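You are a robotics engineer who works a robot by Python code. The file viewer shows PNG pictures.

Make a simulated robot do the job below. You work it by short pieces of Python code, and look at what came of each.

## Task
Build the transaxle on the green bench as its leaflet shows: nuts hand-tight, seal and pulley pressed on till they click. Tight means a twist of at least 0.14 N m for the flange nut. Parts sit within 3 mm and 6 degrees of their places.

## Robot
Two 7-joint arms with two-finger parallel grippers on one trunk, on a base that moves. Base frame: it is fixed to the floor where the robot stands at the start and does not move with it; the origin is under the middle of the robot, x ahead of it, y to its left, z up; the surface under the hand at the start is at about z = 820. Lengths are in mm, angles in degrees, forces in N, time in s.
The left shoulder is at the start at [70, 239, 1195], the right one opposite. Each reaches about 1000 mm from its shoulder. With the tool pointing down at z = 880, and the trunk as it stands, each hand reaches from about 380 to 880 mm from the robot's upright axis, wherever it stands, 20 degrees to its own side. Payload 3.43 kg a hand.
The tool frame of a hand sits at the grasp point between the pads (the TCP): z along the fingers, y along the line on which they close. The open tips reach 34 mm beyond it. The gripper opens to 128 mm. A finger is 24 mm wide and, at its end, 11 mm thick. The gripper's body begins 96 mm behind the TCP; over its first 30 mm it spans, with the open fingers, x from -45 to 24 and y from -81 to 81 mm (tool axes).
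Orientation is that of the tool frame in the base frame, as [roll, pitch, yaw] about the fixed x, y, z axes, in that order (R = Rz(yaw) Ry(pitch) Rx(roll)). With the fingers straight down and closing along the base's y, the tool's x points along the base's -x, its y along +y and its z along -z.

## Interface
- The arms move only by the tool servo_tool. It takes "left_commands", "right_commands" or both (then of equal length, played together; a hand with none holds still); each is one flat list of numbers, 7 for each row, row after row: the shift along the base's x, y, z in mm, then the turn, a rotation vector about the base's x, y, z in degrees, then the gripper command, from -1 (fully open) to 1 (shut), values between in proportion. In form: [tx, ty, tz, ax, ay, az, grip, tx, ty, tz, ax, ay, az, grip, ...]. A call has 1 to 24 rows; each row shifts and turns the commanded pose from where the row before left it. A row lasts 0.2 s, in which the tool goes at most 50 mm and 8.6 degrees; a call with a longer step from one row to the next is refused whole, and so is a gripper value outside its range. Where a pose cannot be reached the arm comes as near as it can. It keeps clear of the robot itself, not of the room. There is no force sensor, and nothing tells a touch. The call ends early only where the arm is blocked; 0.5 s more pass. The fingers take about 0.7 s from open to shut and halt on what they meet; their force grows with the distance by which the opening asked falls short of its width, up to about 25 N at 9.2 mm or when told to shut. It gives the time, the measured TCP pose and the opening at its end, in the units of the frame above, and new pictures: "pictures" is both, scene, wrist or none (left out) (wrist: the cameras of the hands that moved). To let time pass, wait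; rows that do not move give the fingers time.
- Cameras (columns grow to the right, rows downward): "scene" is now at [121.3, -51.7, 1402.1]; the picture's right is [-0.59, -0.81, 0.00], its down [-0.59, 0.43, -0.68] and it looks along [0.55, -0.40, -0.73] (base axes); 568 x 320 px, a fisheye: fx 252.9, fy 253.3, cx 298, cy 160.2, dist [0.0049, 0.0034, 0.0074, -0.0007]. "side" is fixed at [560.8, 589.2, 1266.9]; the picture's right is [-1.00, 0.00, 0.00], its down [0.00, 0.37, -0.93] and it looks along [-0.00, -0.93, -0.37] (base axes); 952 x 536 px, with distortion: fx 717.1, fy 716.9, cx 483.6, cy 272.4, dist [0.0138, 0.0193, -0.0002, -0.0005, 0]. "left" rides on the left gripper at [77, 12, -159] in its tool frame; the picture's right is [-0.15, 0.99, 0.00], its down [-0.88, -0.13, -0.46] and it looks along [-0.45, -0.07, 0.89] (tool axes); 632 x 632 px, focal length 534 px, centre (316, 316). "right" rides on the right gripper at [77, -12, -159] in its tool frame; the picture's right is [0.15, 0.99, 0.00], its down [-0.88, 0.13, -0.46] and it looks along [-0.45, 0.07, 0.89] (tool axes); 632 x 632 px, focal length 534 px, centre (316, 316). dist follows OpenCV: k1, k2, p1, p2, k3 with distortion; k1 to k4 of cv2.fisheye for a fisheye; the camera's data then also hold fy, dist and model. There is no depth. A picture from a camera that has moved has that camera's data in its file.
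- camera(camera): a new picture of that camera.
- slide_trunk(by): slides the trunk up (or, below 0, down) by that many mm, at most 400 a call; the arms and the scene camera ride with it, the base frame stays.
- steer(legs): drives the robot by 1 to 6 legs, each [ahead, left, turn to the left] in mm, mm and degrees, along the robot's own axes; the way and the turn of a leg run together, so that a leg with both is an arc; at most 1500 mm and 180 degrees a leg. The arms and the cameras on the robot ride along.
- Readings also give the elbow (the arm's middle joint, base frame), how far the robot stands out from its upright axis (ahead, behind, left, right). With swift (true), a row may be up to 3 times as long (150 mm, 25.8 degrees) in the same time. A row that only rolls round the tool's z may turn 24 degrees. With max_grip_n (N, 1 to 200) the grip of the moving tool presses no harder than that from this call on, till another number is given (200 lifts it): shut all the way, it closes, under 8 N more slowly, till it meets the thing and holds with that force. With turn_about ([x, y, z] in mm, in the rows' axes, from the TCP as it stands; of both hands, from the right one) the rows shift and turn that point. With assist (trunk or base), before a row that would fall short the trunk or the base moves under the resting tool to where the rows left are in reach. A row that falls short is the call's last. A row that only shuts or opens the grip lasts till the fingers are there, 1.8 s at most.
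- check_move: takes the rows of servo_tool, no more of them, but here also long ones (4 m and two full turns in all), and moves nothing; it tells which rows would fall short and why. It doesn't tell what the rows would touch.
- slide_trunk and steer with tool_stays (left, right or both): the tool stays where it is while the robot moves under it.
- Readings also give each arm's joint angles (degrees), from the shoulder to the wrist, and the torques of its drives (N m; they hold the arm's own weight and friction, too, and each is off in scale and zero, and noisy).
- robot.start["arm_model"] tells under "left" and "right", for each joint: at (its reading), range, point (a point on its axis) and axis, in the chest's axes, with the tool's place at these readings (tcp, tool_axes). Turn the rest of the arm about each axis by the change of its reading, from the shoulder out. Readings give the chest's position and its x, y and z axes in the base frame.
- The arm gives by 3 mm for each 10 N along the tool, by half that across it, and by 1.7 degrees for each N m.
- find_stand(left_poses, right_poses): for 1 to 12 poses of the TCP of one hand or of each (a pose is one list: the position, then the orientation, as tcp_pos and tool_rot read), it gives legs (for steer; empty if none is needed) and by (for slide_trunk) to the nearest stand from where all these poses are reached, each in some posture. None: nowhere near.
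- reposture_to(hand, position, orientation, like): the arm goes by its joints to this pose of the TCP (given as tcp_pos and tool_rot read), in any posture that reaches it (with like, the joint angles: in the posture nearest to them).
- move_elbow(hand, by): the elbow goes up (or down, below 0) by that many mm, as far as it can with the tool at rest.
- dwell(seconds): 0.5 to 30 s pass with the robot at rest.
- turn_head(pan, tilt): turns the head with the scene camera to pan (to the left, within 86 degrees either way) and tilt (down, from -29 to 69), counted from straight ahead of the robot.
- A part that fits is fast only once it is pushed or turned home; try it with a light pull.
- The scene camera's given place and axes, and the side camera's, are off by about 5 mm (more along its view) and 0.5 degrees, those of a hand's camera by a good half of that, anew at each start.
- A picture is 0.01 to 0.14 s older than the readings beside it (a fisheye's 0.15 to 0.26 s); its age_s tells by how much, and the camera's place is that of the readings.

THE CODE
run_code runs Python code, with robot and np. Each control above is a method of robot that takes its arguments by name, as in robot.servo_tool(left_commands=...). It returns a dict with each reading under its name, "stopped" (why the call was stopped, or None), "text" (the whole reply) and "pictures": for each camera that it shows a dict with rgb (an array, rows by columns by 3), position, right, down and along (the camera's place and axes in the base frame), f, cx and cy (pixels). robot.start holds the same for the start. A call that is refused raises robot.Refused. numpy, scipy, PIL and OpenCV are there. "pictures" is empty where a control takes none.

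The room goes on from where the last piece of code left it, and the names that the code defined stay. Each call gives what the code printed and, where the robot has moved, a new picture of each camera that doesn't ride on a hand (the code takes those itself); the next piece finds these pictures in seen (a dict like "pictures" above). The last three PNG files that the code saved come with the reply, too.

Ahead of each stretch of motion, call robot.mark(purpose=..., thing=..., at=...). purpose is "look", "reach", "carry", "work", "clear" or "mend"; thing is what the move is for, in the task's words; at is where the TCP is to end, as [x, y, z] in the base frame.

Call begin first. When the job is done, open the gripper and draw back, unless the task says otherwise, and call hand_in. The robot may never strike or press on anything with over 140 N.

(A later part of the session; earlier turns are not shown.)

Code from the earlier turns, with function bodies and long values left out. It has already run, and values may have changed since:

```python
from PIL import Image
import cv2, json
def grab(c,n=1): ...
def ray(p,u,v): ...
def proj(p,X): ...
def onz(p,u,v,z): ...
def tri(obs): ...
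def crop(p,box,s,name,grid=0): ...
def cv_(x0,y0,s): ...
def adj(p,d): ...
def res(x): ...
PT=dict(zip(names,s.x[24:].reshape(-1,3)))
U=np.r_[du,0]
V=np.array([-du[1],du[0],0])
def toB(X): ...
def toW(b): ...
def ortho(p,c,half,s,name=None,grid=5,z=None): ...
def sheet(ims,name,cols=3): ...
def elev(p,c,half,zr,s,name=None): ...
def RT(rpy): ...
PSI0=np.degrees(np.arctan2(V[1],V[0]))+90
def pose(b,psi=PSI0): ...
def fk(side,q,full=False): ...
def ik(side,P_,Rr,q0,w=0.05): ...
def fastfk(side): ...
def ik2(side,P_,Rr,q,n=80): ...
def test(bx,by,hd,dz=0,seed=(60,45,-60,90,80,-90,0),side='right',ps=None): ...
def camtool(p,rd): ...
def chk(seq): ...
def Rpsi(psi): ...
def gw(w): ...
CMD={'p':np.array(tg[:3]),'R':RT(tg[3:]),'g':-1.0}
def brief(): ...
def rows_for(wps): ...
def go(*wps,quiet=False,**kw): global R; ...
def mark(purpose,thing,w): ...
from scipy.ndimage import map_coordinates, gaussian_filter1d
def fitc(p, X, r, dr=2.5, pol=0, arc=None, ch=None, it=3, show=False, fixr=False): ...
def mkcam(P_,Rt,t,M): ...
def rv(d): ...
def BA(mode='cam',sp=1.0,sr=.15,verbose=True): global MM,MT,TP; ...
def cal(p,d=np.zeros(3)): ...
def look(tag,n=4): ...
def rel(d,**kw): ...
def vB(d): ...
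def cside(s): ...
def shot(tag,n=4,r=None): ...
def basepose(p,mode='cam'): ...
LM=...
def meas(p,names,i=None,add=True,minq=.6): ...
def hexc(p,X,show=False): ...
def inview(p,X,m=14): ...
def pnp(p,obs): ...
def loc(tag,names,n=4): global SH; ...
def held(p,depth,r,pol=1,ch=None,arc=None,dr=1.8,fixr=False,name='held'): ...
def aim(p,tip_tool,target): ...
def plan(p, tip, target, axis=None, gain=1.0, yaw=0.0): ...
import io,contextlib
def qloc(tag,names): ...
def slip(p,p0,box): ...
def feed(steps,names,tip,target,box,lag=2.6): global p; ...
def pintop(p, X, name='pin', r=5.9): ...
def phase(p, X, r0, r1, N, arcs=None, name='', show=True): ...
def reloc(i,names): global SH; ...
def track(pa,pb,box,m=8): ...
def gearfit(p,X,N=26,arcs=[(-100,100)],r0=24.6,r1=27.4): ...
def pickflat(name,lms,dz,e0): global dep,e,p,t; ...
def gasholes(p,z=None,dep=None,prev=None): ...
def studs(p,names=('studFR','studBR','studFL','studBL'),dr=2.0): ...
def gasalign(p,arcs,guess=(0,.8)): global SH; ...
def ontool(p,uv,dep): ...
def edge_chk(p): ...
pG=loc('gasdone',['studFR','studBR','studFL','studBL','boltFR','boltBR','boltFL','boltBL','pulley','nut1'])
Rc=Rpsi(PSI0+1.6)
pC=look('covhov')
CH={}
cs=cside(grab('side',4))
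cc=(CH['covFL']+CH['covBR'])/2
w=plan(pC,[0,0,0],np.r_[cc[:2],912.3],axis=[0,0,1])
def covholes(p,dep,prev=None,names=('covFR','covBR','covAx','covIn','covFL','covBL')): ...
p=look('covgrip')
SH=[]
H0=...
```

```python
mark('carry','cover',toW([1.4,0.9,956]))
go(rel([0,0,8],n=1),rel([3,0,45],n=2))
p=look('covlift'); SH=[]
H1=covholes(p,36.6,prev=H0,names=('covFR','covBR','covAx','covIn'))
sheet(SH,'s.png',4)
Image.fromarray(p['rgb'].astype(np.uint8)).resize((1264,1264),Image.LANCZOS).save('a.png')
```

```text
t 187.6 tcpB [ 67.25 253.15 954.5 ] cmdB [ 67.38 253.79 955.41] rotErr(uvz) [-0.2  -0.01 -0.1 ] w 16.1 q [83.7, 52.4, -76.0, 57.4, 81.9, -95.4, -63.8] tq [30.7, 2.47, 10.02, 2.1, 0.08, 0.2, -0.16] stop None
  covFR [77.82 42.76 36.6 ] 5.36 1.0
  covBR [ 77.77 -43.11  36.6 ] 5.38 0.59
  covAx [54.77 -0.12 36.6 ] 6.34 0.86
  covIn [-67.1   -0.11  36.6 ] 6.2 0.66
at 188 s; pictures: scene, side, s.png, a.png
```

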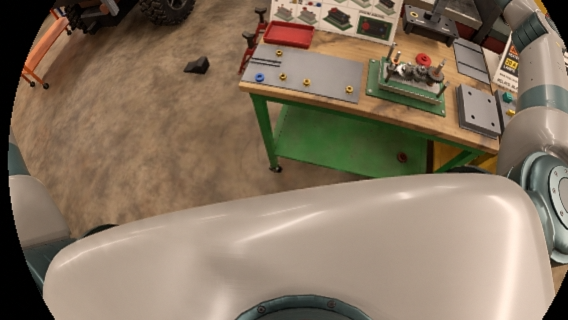

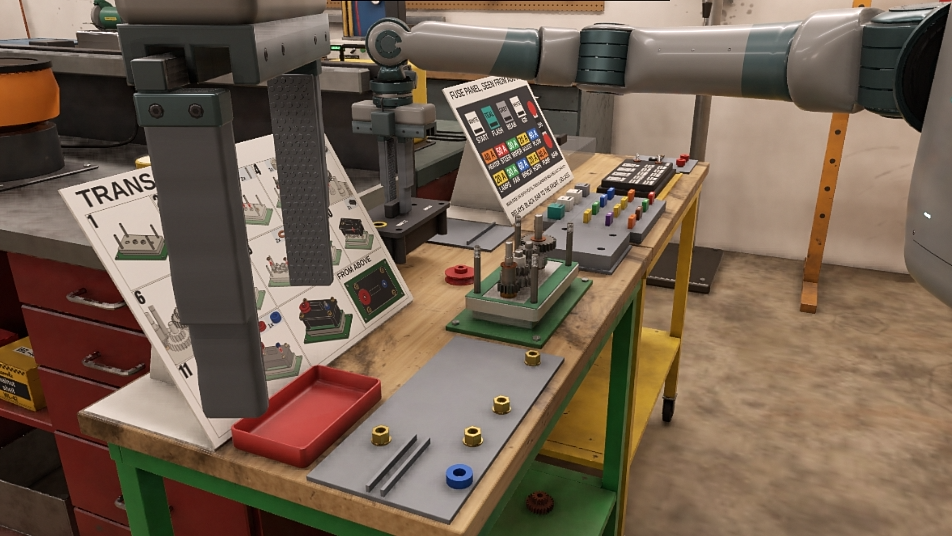

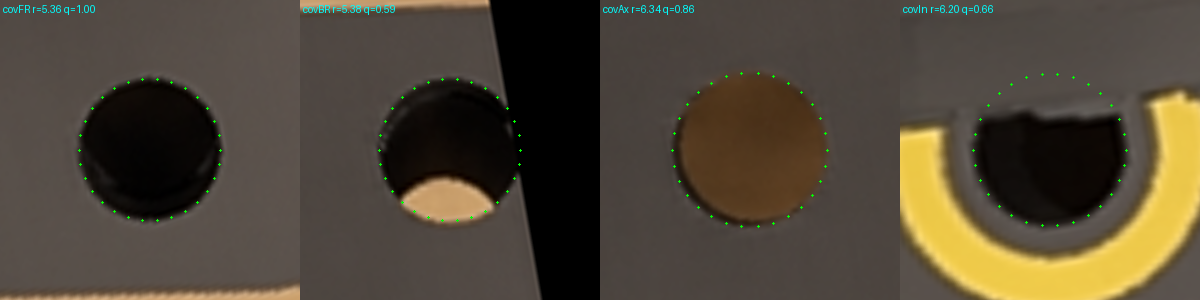

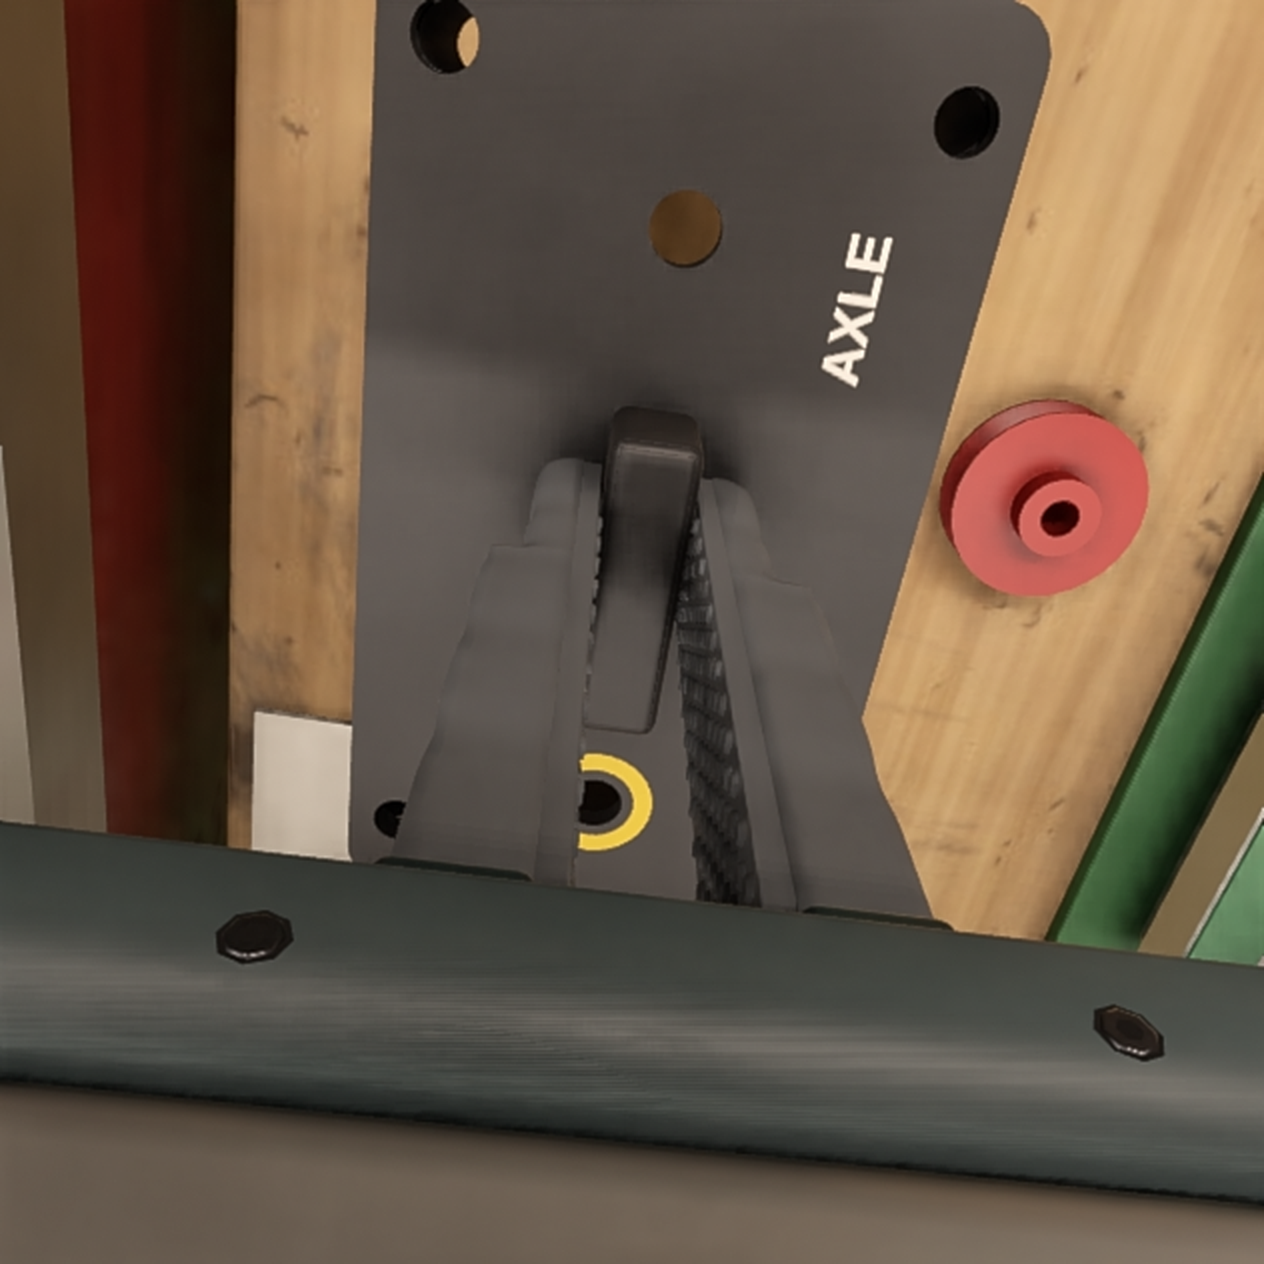

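```python
Rc2=Rpsi(PSI0-0.40)
go(dict(p=toW([68,235,1020]),step=35),dict(p=toW([62,170,1056]),R=Rpsi(PSI0+1),step=38),dict(p=toW([35,70,1058]),R=Rc2,step=38),dict(p=toW([5,10,1055]),step=30),dict(p=toW([0.8,0,1050]),n=2))
p=look('covover'); SH=[]
H2=covholes(p,36.6,prev=H0,names=('covFR','covBR','covAx','covIn'))
obs=meas(p,['pulley'],add=False); q=pnp(p,obs)
sheet(SH,'s.png',5)
Image.fromarray(p['rgb'].astype(np.uint8)).resize((1264,1264),Image.LANCZOS).save('a.png')
cs=cside(grab('side',4)); crop(cs,(440,150,600,320),6,'c.png',0)
```

```text
t 191.1 tcpB [   0.14    0.47 1050.9 ] cmdB [   0.8    0.  1050. ] rotErr(uvz) [-0.1  0.   0.1] w 16.1 q [86.4, 69.2, -69.6, 117.5, 96.7, -105.5, -16.9] tq [20.33, 0.32, 10.44, -1.19, -0.07, 0.27, -0.33] stop None
  covFR [77.76 42.78 36.6 ] 5.37 1.0
  covBR [ 77.72 -43.1   36.6 ] 5.38 0.62
  covAx [54.67 -0.17 36.6 ] 6.25 0.74
  covIn [-67.17  -0.11  36.6 ] 6.22 0.68
   pulley [-0.15  0.22] 5.12 1.0 
  pnp n 1 rms px 0.06 tcp [   1.02    0.99 1050.36] true-cmd [0.22 0.99 0.36] tilt [-0.08 -0.11]
at 191 s; pictures: scene, side, s.png, a.png, c.png
```

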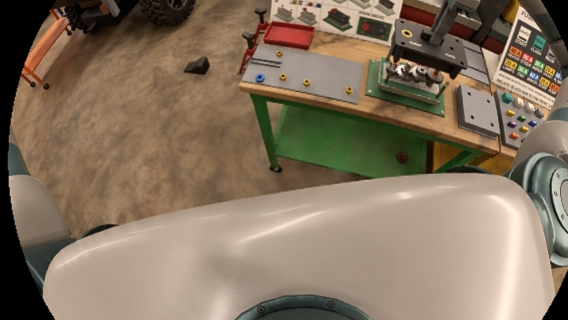

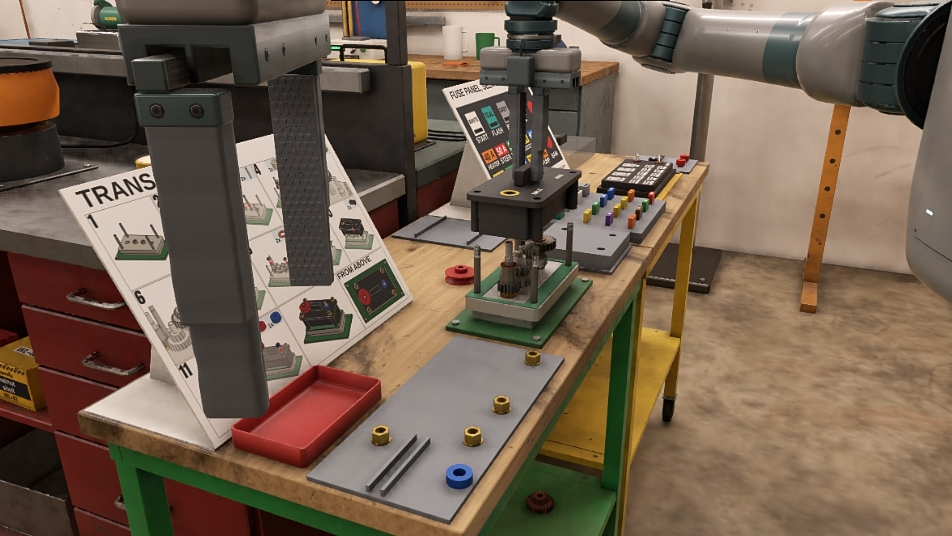

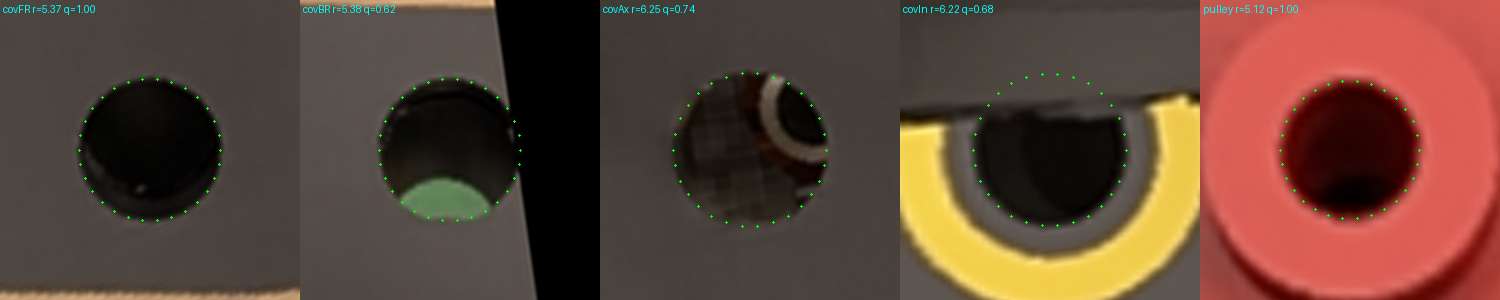

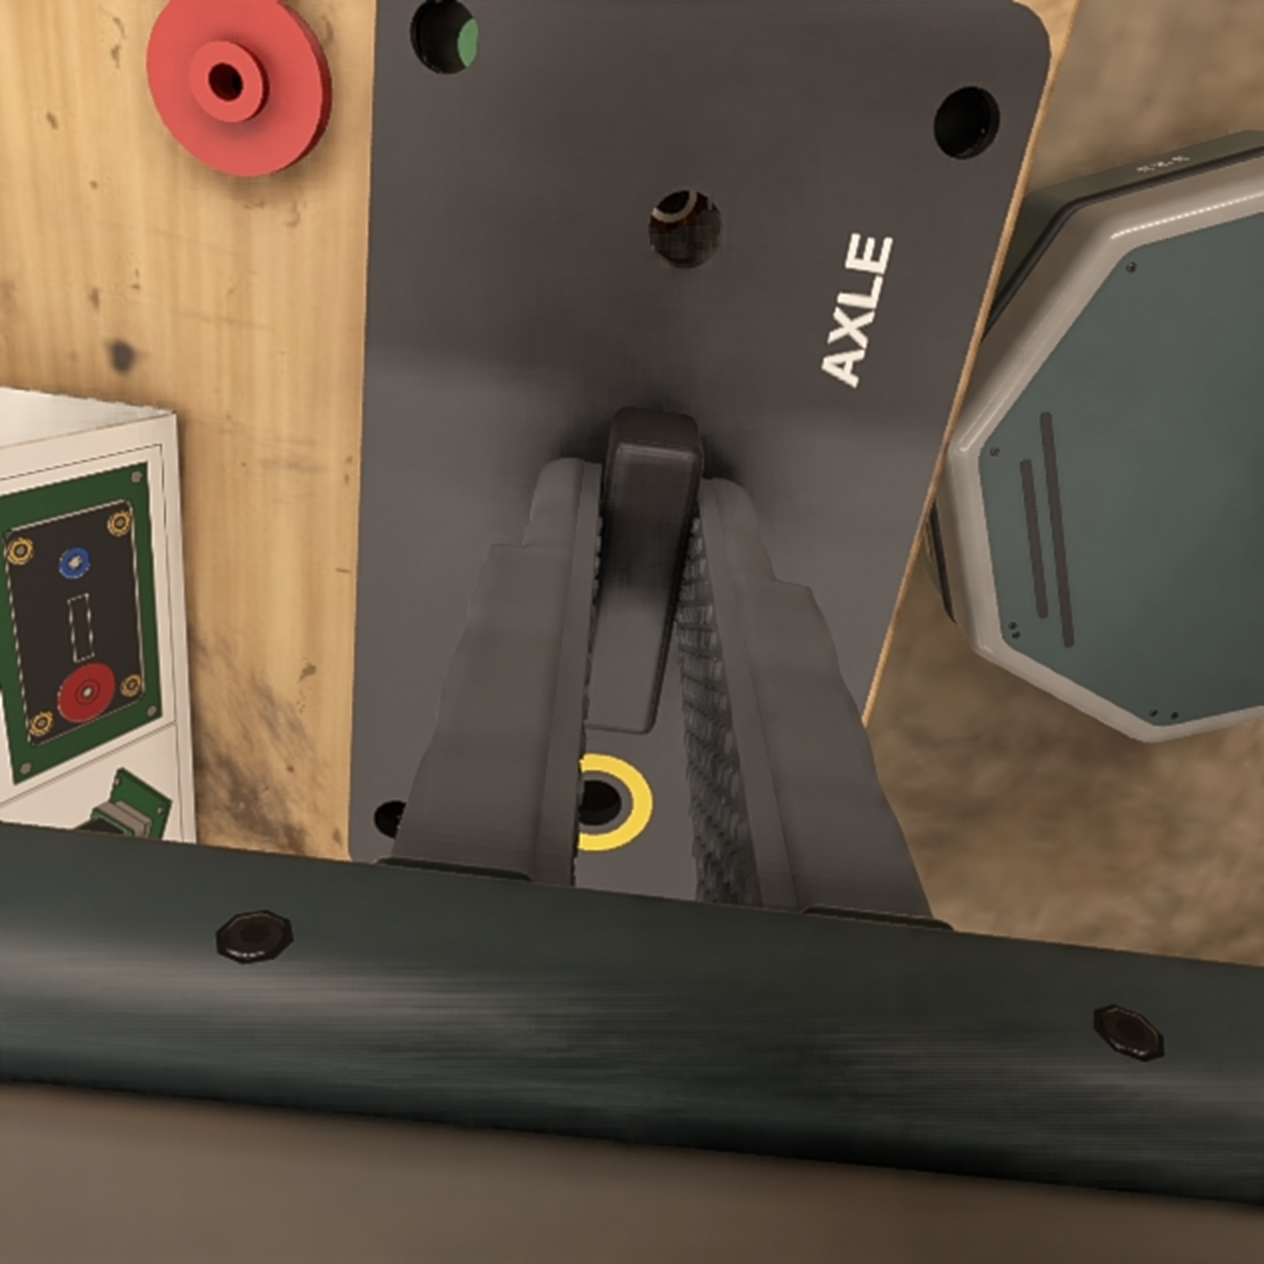

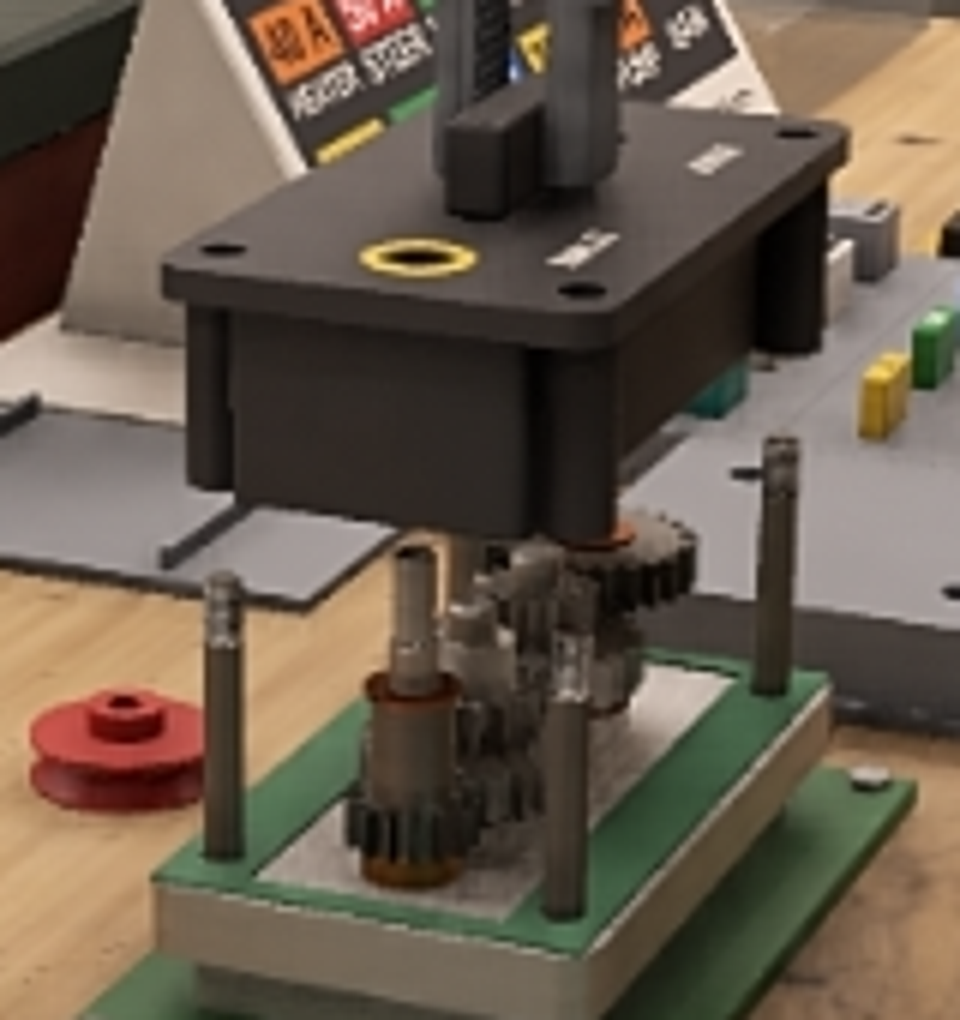

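```python
ZBN=821.9
def patch(p,X,h=12,s=4):
    a=np.arange(-h,h+1e-6,1/s); G=X+a[None,:,None]*U+a[:,None,None]*V
    uv=proj(p,G.reshape(-1,3)); g=p['rgb'].astype(float).mean(2)
    return map_coordinates(g,[uv[:,1],uv[:,0]],order=3,mode='nearest').reshape(len(a),len(a)).astype(np.float32)
def grain(p,ref,pts,h=9,srch=3.5,s=4):
    obs={}
    for n,X in pts.items():
        if not inview(p,X): continue
        T=patch(ref,X,h,s); I=patch(p,X,h+srch,s)
        hp=lambda A:cv2.GaussianBlur(A,(0,0),1.5)-cv2.GaussianBlur(A,(0,0),10)
        c=cv2.matchTemplate(hp(I),hp(T),cv2.TM_CCOEFF_NORMED); j,i=np.unravel_index(c.argmax(),c.shape)
        if not(0<i<c.shape[1]-1 and 0<j<c.shape[0]-1) or c.max()<.7: print('  ',n,'rej',round(float(c.max()),2)); continue
        f=lambda a,b,cc:(a-cc)/(2*(a-2*b+cc))
        du=(i+f(*c[j,i-1:i+2]))/s-srch; dv=(j+f(*c[j-1:j+2,i]))/s-srch
        print('  ',n,round(du,2),round(dv,2),round(float(c.max()),2)); PT[n]=X; obs[n]=proj(p,X+U*du+V*dv)[0]
    return obs
GR={f'g{i}':onz(pG,u/2,v/2,ZBN) for i,(u,v) in enumerate([(87,378),(57,318),(268,232),(75,50),(225,790),(328,608),(262,830)])}
print({k:toB(v) for k,v in GR.items()})
obs=grain(p,pG,GR); obs.update(meas(p,['pulley'],add=False)); q=pnp(p,obs)
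CT={n:np.array([x-0.27,y-0.15,90.]) for n,(x,y) in dict(studFR=(78,43),studBR=(78,-43),studFL=(-78,43),studBL=(-78,-43)).items()}
def coverr(q):
    E={n:vB(PT[n]-(q['tcp']+q['Rt']@h)) for n,h in CT.items()}
    m=np.mean(list(E.values()),0); yaw=np.degrees((E['studFR'][1]+E['studBR'][1]-E['studFL'][1]-E['studBL'][1])/2/156); print(' stud-hole mean',m,'yaw',round(yaw,2)); return m,yaw
m,yaw=coverr(q)
go(rel([0.6*m[0],0.6*m[1],m[2]+3.2],n=3))
p=look('cov3'); SH=[]
obs=grain(p,pG,GR); obs.update(meas(p,['pulley'],add=False)); q=pnp(p,obs); m,yaw=coverr(q)
H2=covholes(p,36.6,prev=H0,names=('covFR','covBR','covAx','covIn'))
sheet(SH,'s.png',5)
cs=cside(grab('side',4)); crop(cs,(455,170,595,310),7,'c.png',0)
```

```text
{'g0': array([-35.54, 180.7 , 821.9 ]), 'g1': array([-17.09, 188.56, 821.9 ]), 'g2': array([ 19.26, 121.04, 821.9 ]), 'g3': array([ 61.43, 175.77, 821.9 ]), 'g4': array([-197.77,  140.36,  821.9 ]), 'g5': array([-109.38,  100.59,  821.9 ]), 'g6': array([-215.95,  125.89,  821.9 ])}
   g0 -0.2 0.66 0.98
   g1 -0.14 0.74 0.91
   g2 -0.07 0.49 0.9
   g3 -0.06 0.52 0.83
   g4 -0.36 0.5 0.86
   g5 rej 0.43
   g6 -0.27 0.54 0.97
   pulley [-0.15  0.22] 5.12 1.0 
  pnp n 7 rms px 0.17 tcp [   1.09    0.58 1050.81] true-cmd [0.29 0.58 0.81] tilt [-0.09 -0.12]
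 stud-hole mean [  0.49   0.42 -25.16] yaw -0.03
t 192.2 tcpB [   2.26    0.86 1029.2 ] cmdB [   1.1     0.25 1028.04] rotErr(uvz) [-0.1  0.   0.1] w 16.1 q [84.8, 70.0, -71.7, 118.3, 94.7, -102.5, -17.5] tq [21.28, 1.88, 10.68, -0.63, -0.08, 0.35, -0.25] stop None
   g0 -0.06 -0.05 0.99
   g1 -0.04 -0.01 0.91
   g2 0.1 -0.2 0.89
   g3 0.07 -0.21 0.88
   g4 -0.27 -0.36 0.85
   g5 rej 0.64
   pulley [ 0.01 -0.47] 5.1 1.0 
  pnp n 6 rms px 0.18 tcp [   2.55    0.78 1028.23] true-cmd [1.45 0.53 0.2 ] tilt [-0.09 -0.13]
 stud-hole mean [-0.96  0.24 -2.59] yaw -0.02
  covFR [77.77 42.77 36.6 ] 5.38 1.0
  covBR [ 77.7  -43.12  36.6 ] 5.36 0.81
  covAx [54.98 -0.37 36.6 ] 6.0 0.88
  covIn [-67.17  -0.09  36.6 ] 6.22 0.69
at 192 s; pictures: scene, side, s.png, c.png
```

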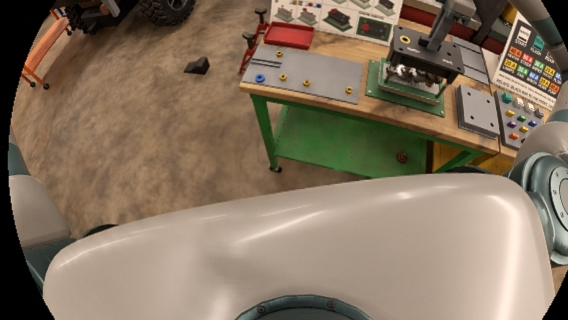

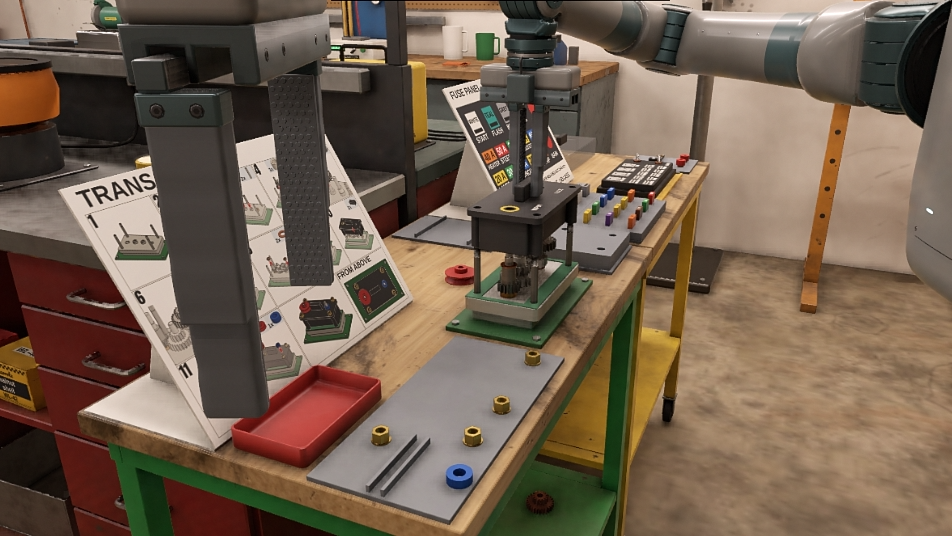

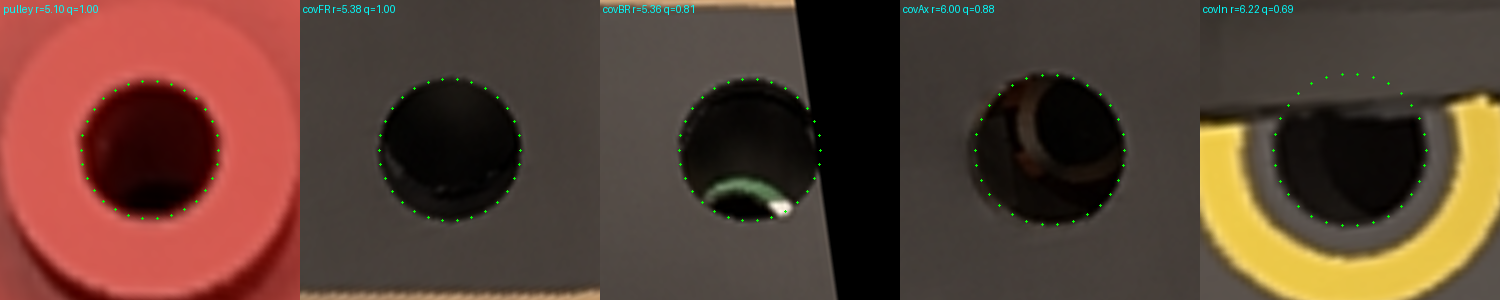

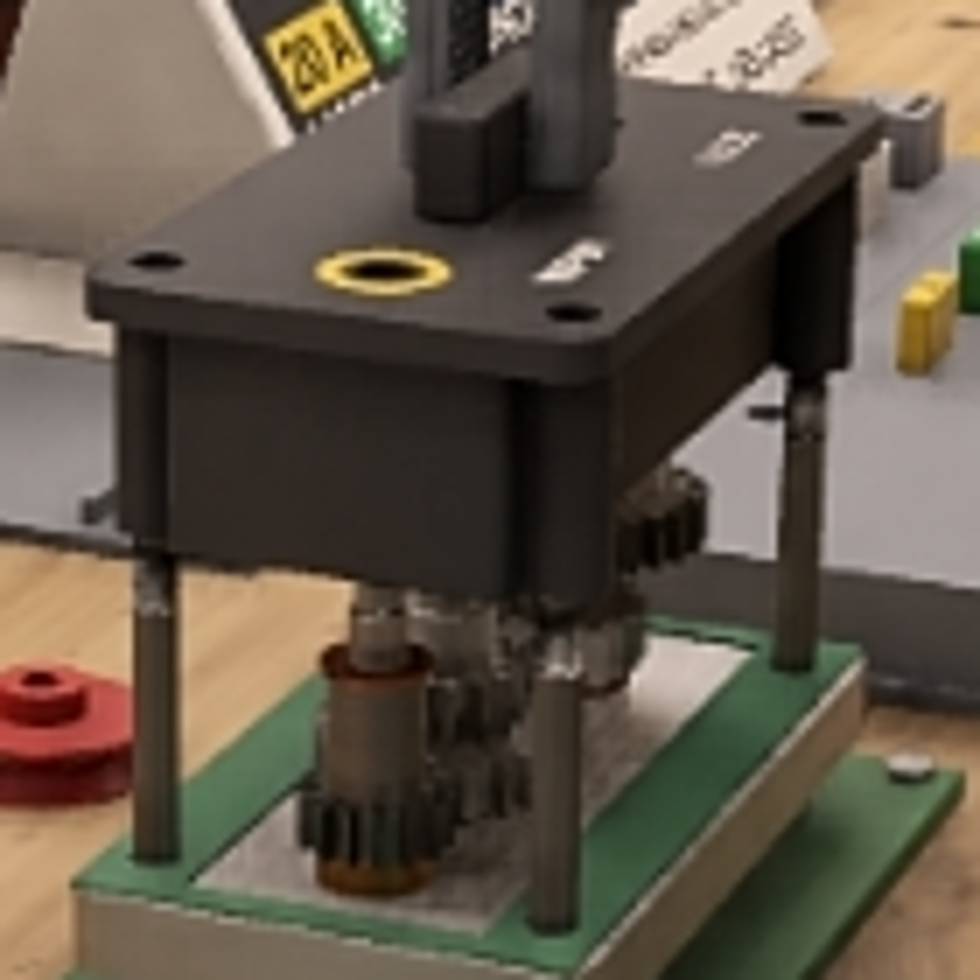

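```python
def covchk(tag):
    global SH,p,q
    p=look(tag); SH=[]
    with contextlib.redirect_stdout(io.StringIO()):
        obs=grain(p,pG,GR); obs.update(meas(p,['pulley'],add=False))
    q=pnp(p,obs); m,yaw=coverr(q)
    covholes(p,36.6,prev=H0,names=('covFR','covBR','covAx','covIn')); return m
go(rel([-0.7,0.15,-1.0],n=2))
m=covchk('cov4')
if np.hypot(m[0],m[1])<0.6:
    go(rel([0.5*m[0],0.5*m[1],-7.5],n=5)); m=covchk('cov5')
sheet(SH,'s.png',5)
cs=cside(grab('side',4)); crop(cs,(455,170,595,310),7,'c.png',0)
```

```text
t 192.8 tcpB [   1.21    2.26 1027.9 ] cmdB [   0.4     0.4  1027.04] rotErr(uvz) [-0.1  0.   0.1] w 16.1 q [84.6, 69.9, -71.8, 118.3, 94.5, -102.3, -17.4] tq [20.8, 0.39, 10.57, -0.21, -0.06, 0.34, -0.16] stop None
  pnp n 6 rms px 0.17 tcp [   1.34    1.08 1026.44] true-cmd [ 0.94  0.68 -0.6 ] tilt [-0.07 -0.15]
 stud-hole mean [ 0.22 -0.03 -0.8 ] yaw -0.01
  covFR [77.77 42.76 36.6 ] 5.39 1.0
  covBR [ 77.72 -43.12  36.6 ] 5.35 0.81
  covAx [54.96 -0.36 36.6 ] 6.01 0.86
  covIn [-67.17  -0.08  36.6 ] 6.21 0.69
t 194.2 tcpB [   1.18    0.82 1020.1 ] cmdB [   0.51    0.39 1019.54] rotErr(uvz) [-0.1  0.   0.1] w 16.1 q [83.9, 70.0, -72.0, 118.5, 93.9, -101.6, -17.4] tq [20.68, 1.67, 11.59, 0.23, -0.08, 0.45, -0.22] stop None
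  pnp n 7 rms px 0.21 tcp [   1.13    0.84 1019.58] true-cmd [0.63 0.45 0.04] tilt [-0.06 -0.1 ]
 stud-hole mean [0.4  0.13 6.07] yaw -0.01
  covFR [77.76 42.76 36.6 ] 5.39 1.0
  covBR [ 77.72 -43.12  36.6 ] 5.36 0.82
  covAx [55.04 -0.37 36.6 ] 5.97 0.97
  covIn [-67.17  -0.1   36.6 ] 6.21 0.68
at 194 s; pictures: scene, side, s.png, c.png
```

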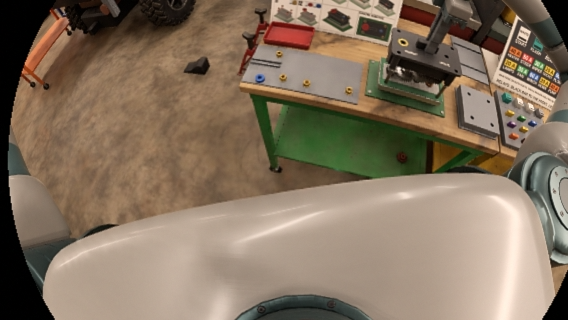

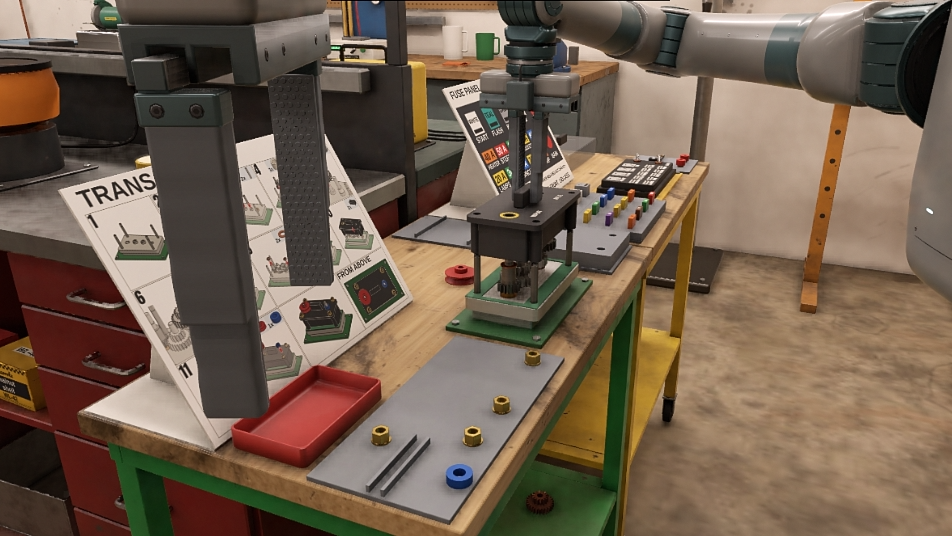

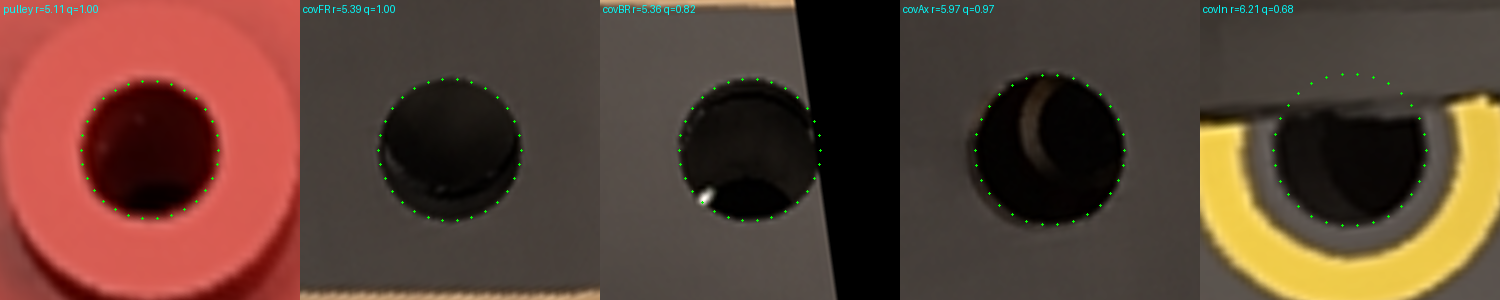

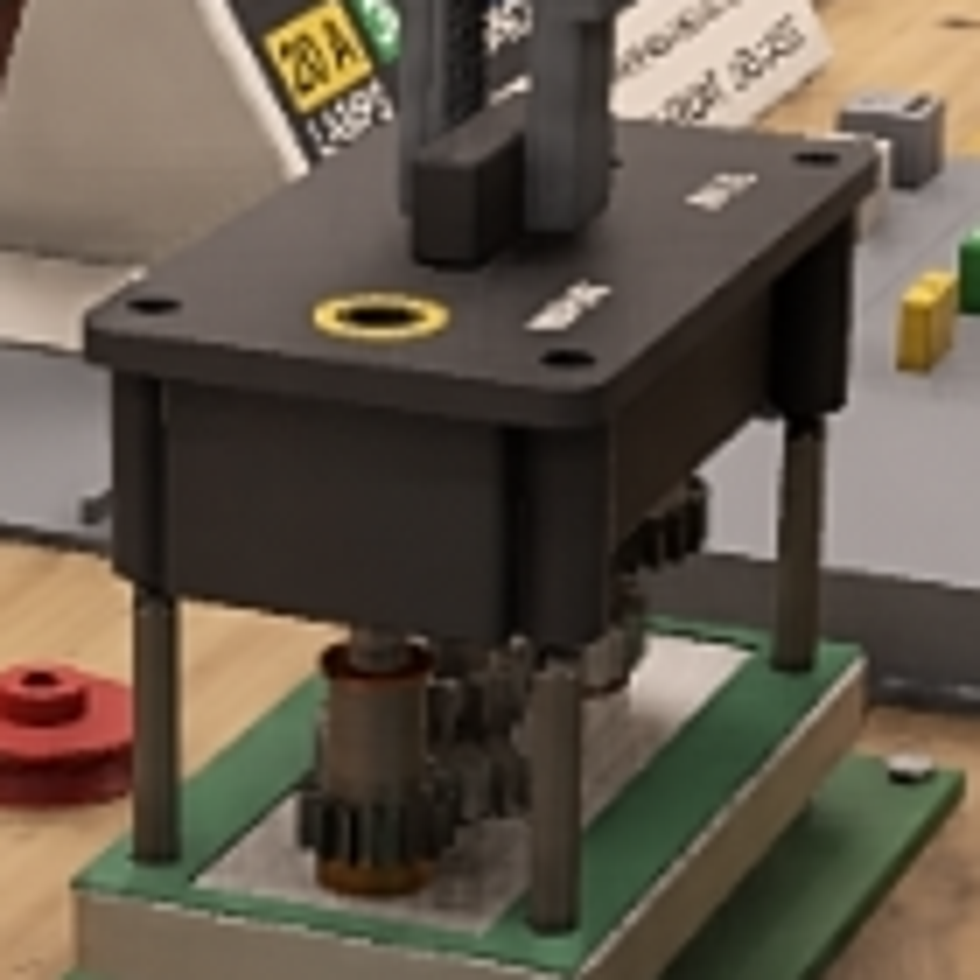

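```python
go(rel([0.1,0.05,995.5-CMD['p'][2]],n=4)); m=covchk('cov6'); S1=SH
lag=q['tcp'][2]-CMD['p'][2]
if lag<1.2:
    go(rel([0,0,-7],n=4)); m=covchk('cov7')
sheet(S1+SH,'s.png',5)
cs=cside(grab('side',4)); crop(cs,(455,190,595,330),7,'c.png',0)
```

```text
t 195.4 tcpB [  1.91   0.92 996.2 ] cmdB [  0.61   0.44 995.5 ] rotErr(uvz) [-0.1  0.   0.1] w 16.1 q [81.3, 70.4, -72.9, 118.8, 91.6, -99.1, -17.9] tq [20.76, 1.86, 10.77, -0.69, 0.01, 0.22, -0.12] stop None
  pnp n 5 rms px 0.19 tcp [  1.81   1.35 995.79] true-cmd [1.2  0.91 0.29] tilt [-0.06 -0.1 ]
 stud-hole mean [-0.27 -0.38 29.85] yaw 0.02
  covFR [77.77 42.85 36.6 ] 5.39 0.97
  covBR [ 77.74 -43.13  36.6 ] 5.37 0.86
  covAx [54.64 -0.06 36.6 ] 6.19 0.98
  covIn [-67.11  -0.08  36.6 ] 6.18 0.67
t 196.4 tcpB [  0.11   0.79 989.2 ] cmdB [  0.61   0.44 988.5 ] rotErr(uvz) [-0.2  0.   0.1] w 16.1 q [80.6, 70.4, -73.2, 118.8, 91.0, -98.4, -17.9] tq [20.01, 2.27, 11.49, -0.44, -0.16, 0.44, -0.19] stop None
  pnp n 4 rms px 0.21 tcp [  1.22   1.63 988.89] true-cmd [0.61 1.19 0.39] tilt [-0.06 -0.19]
 stud-hole mean [ 0.33 -0.51 36.75] yaw -0.0
  covFR [77.77 42.86 36.6 ] 5.39 1.0
  covBR [ 77.77 -43.09  36.6 ] 5.38 0.76
  covAx [54.7  -0.11 36.6 ] 6.24 1.0
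  covIn [-67.14  -0.06  36.6 ] 6.13 0.48
at 196 s; pictures: scene, side, s.png, c.png
```

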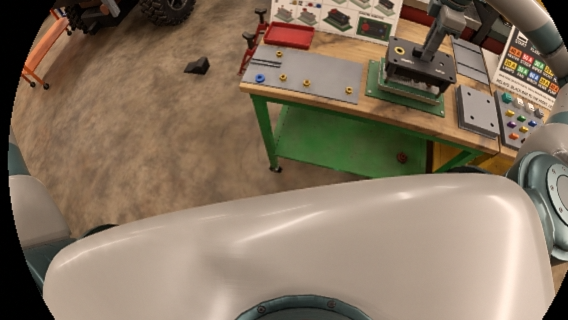

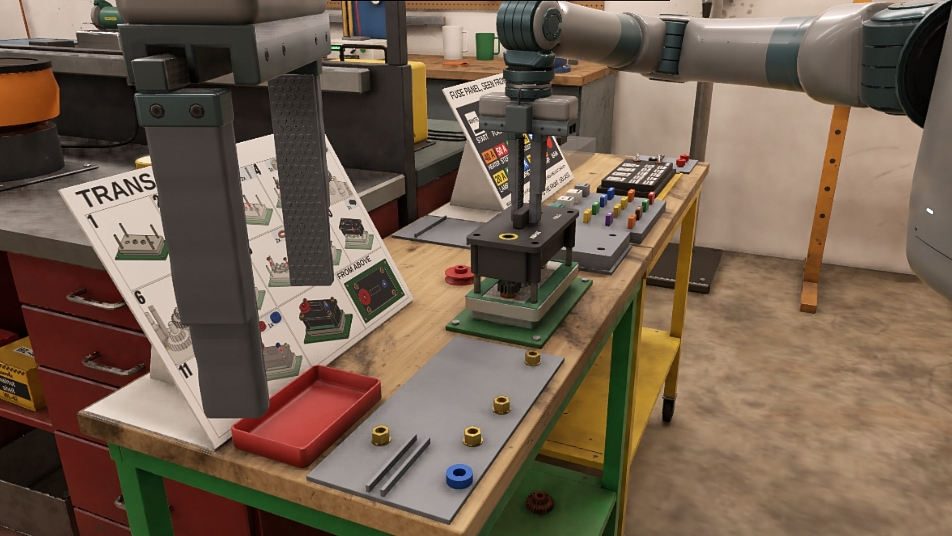

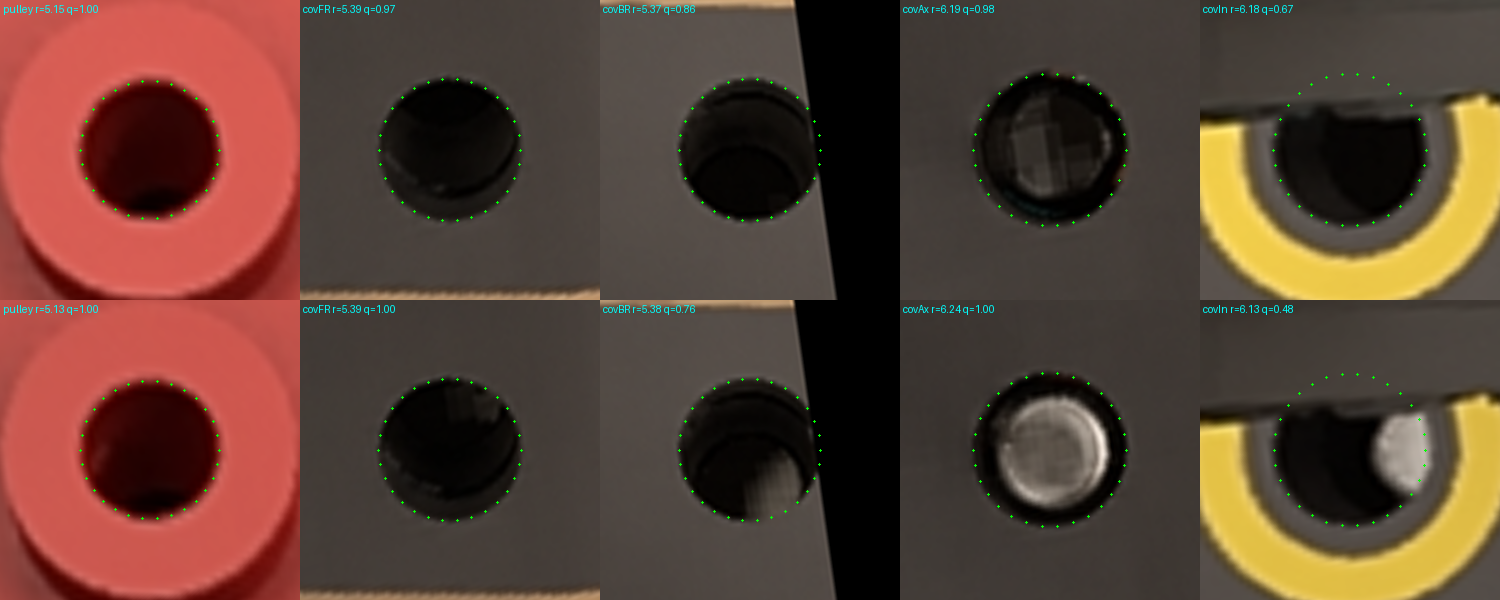

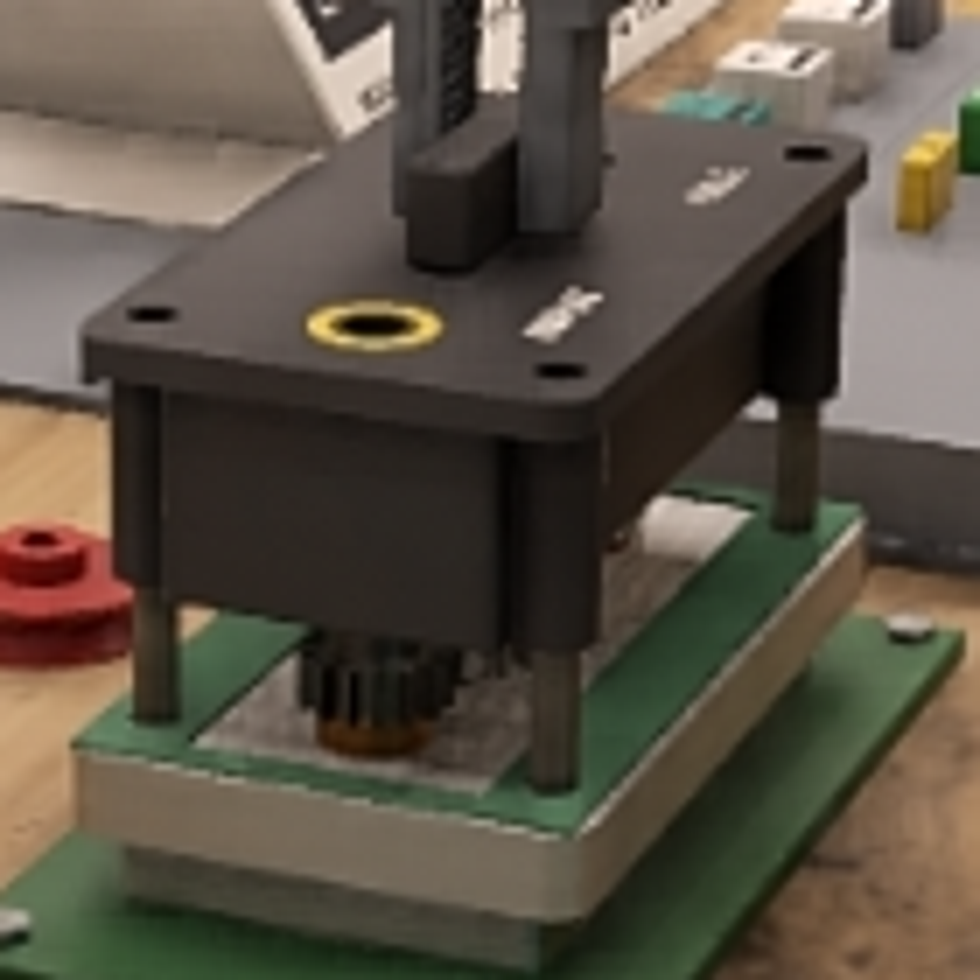

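```python
go(rel([0,-0.35,968-CMD['p'][2]],n=5)); m=covchk('cov8'); S1=SH
lag=q['tcp'][2]-CMD['p'][2]
if lag<1.3:
    go(rel([0,0,-5],n=3)); m=covchk('cov9')
sheet(S1+SH,'s.png',5)
cs=cside(grab('side',4)); crop(cs,(455,190,595,330),7,'c.png',0)
```

```text
t 197.7 tcpB [  1.66  -0.5  969.2 ] cmdB [  0.61   0.09 968.  ] rotErr(uvz) [ 0.1 -0.1  0.2] w 16.1 q [78.4, 70.7, -73.9, 119.5, 88.8, -96.1, -17.8] tq [19.72, 3.58, 10.31, 0.48, 0.49, 0.17, -0.3] stop None
  pnp n 3 rms px 0.16 tcp [  1.25   0.33 968.42] true-cmd [0.64 0.24 0.42] tilt [0.01 0.11]
 stud-hole mean [ 0.19  0.32 57.22] yaw -0.06
  covFR [77.98 42.78 36.6 ] 5.65 0.69
  covBR [ 77.86 -43.32  36.6 ] 5.56 0.57
  covAx [54.86 -0.16 36.6 ] 6.21 0.49
  covIn [-67.12  -0.29  36.6 ] 6.4 0.41
t 198.8 tcpB [  0.96   0.83 963.4 ] cmdB [  0.61   0.09 963.  ] rotErr(uvz) [-0.  -0.1 -0. ] w 16.1 q [77.8, 70.7, -74.2, 119.2, 88.5, -95.6, -18.1] tq [20.54, 3.32, 10.82, 1.17, -0.15, 0.52, -0.18] stop None
  pnp n 3 rms px 0.23 tcp [  1.09   0.6  963.15] true-cmd [0.48 0.52 0.15] tilt [-0.01 -0.04]
 stud-hole mean [ 0.37  0.28 62.49] yaw 0.03
  covFR [77.88 42.84 36.6 ] 5.69 0.53
  covBR [ 78.01 -43.47  36.6 ] 5.74 0.43
  covAx [54.17 -0.12 36.6 ] 6.78 0.51
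  covIn [-66.48   0.84  36.6 ] 5.34 0.41
at 199 s; pictures: scene, side, s.png, c.png
```

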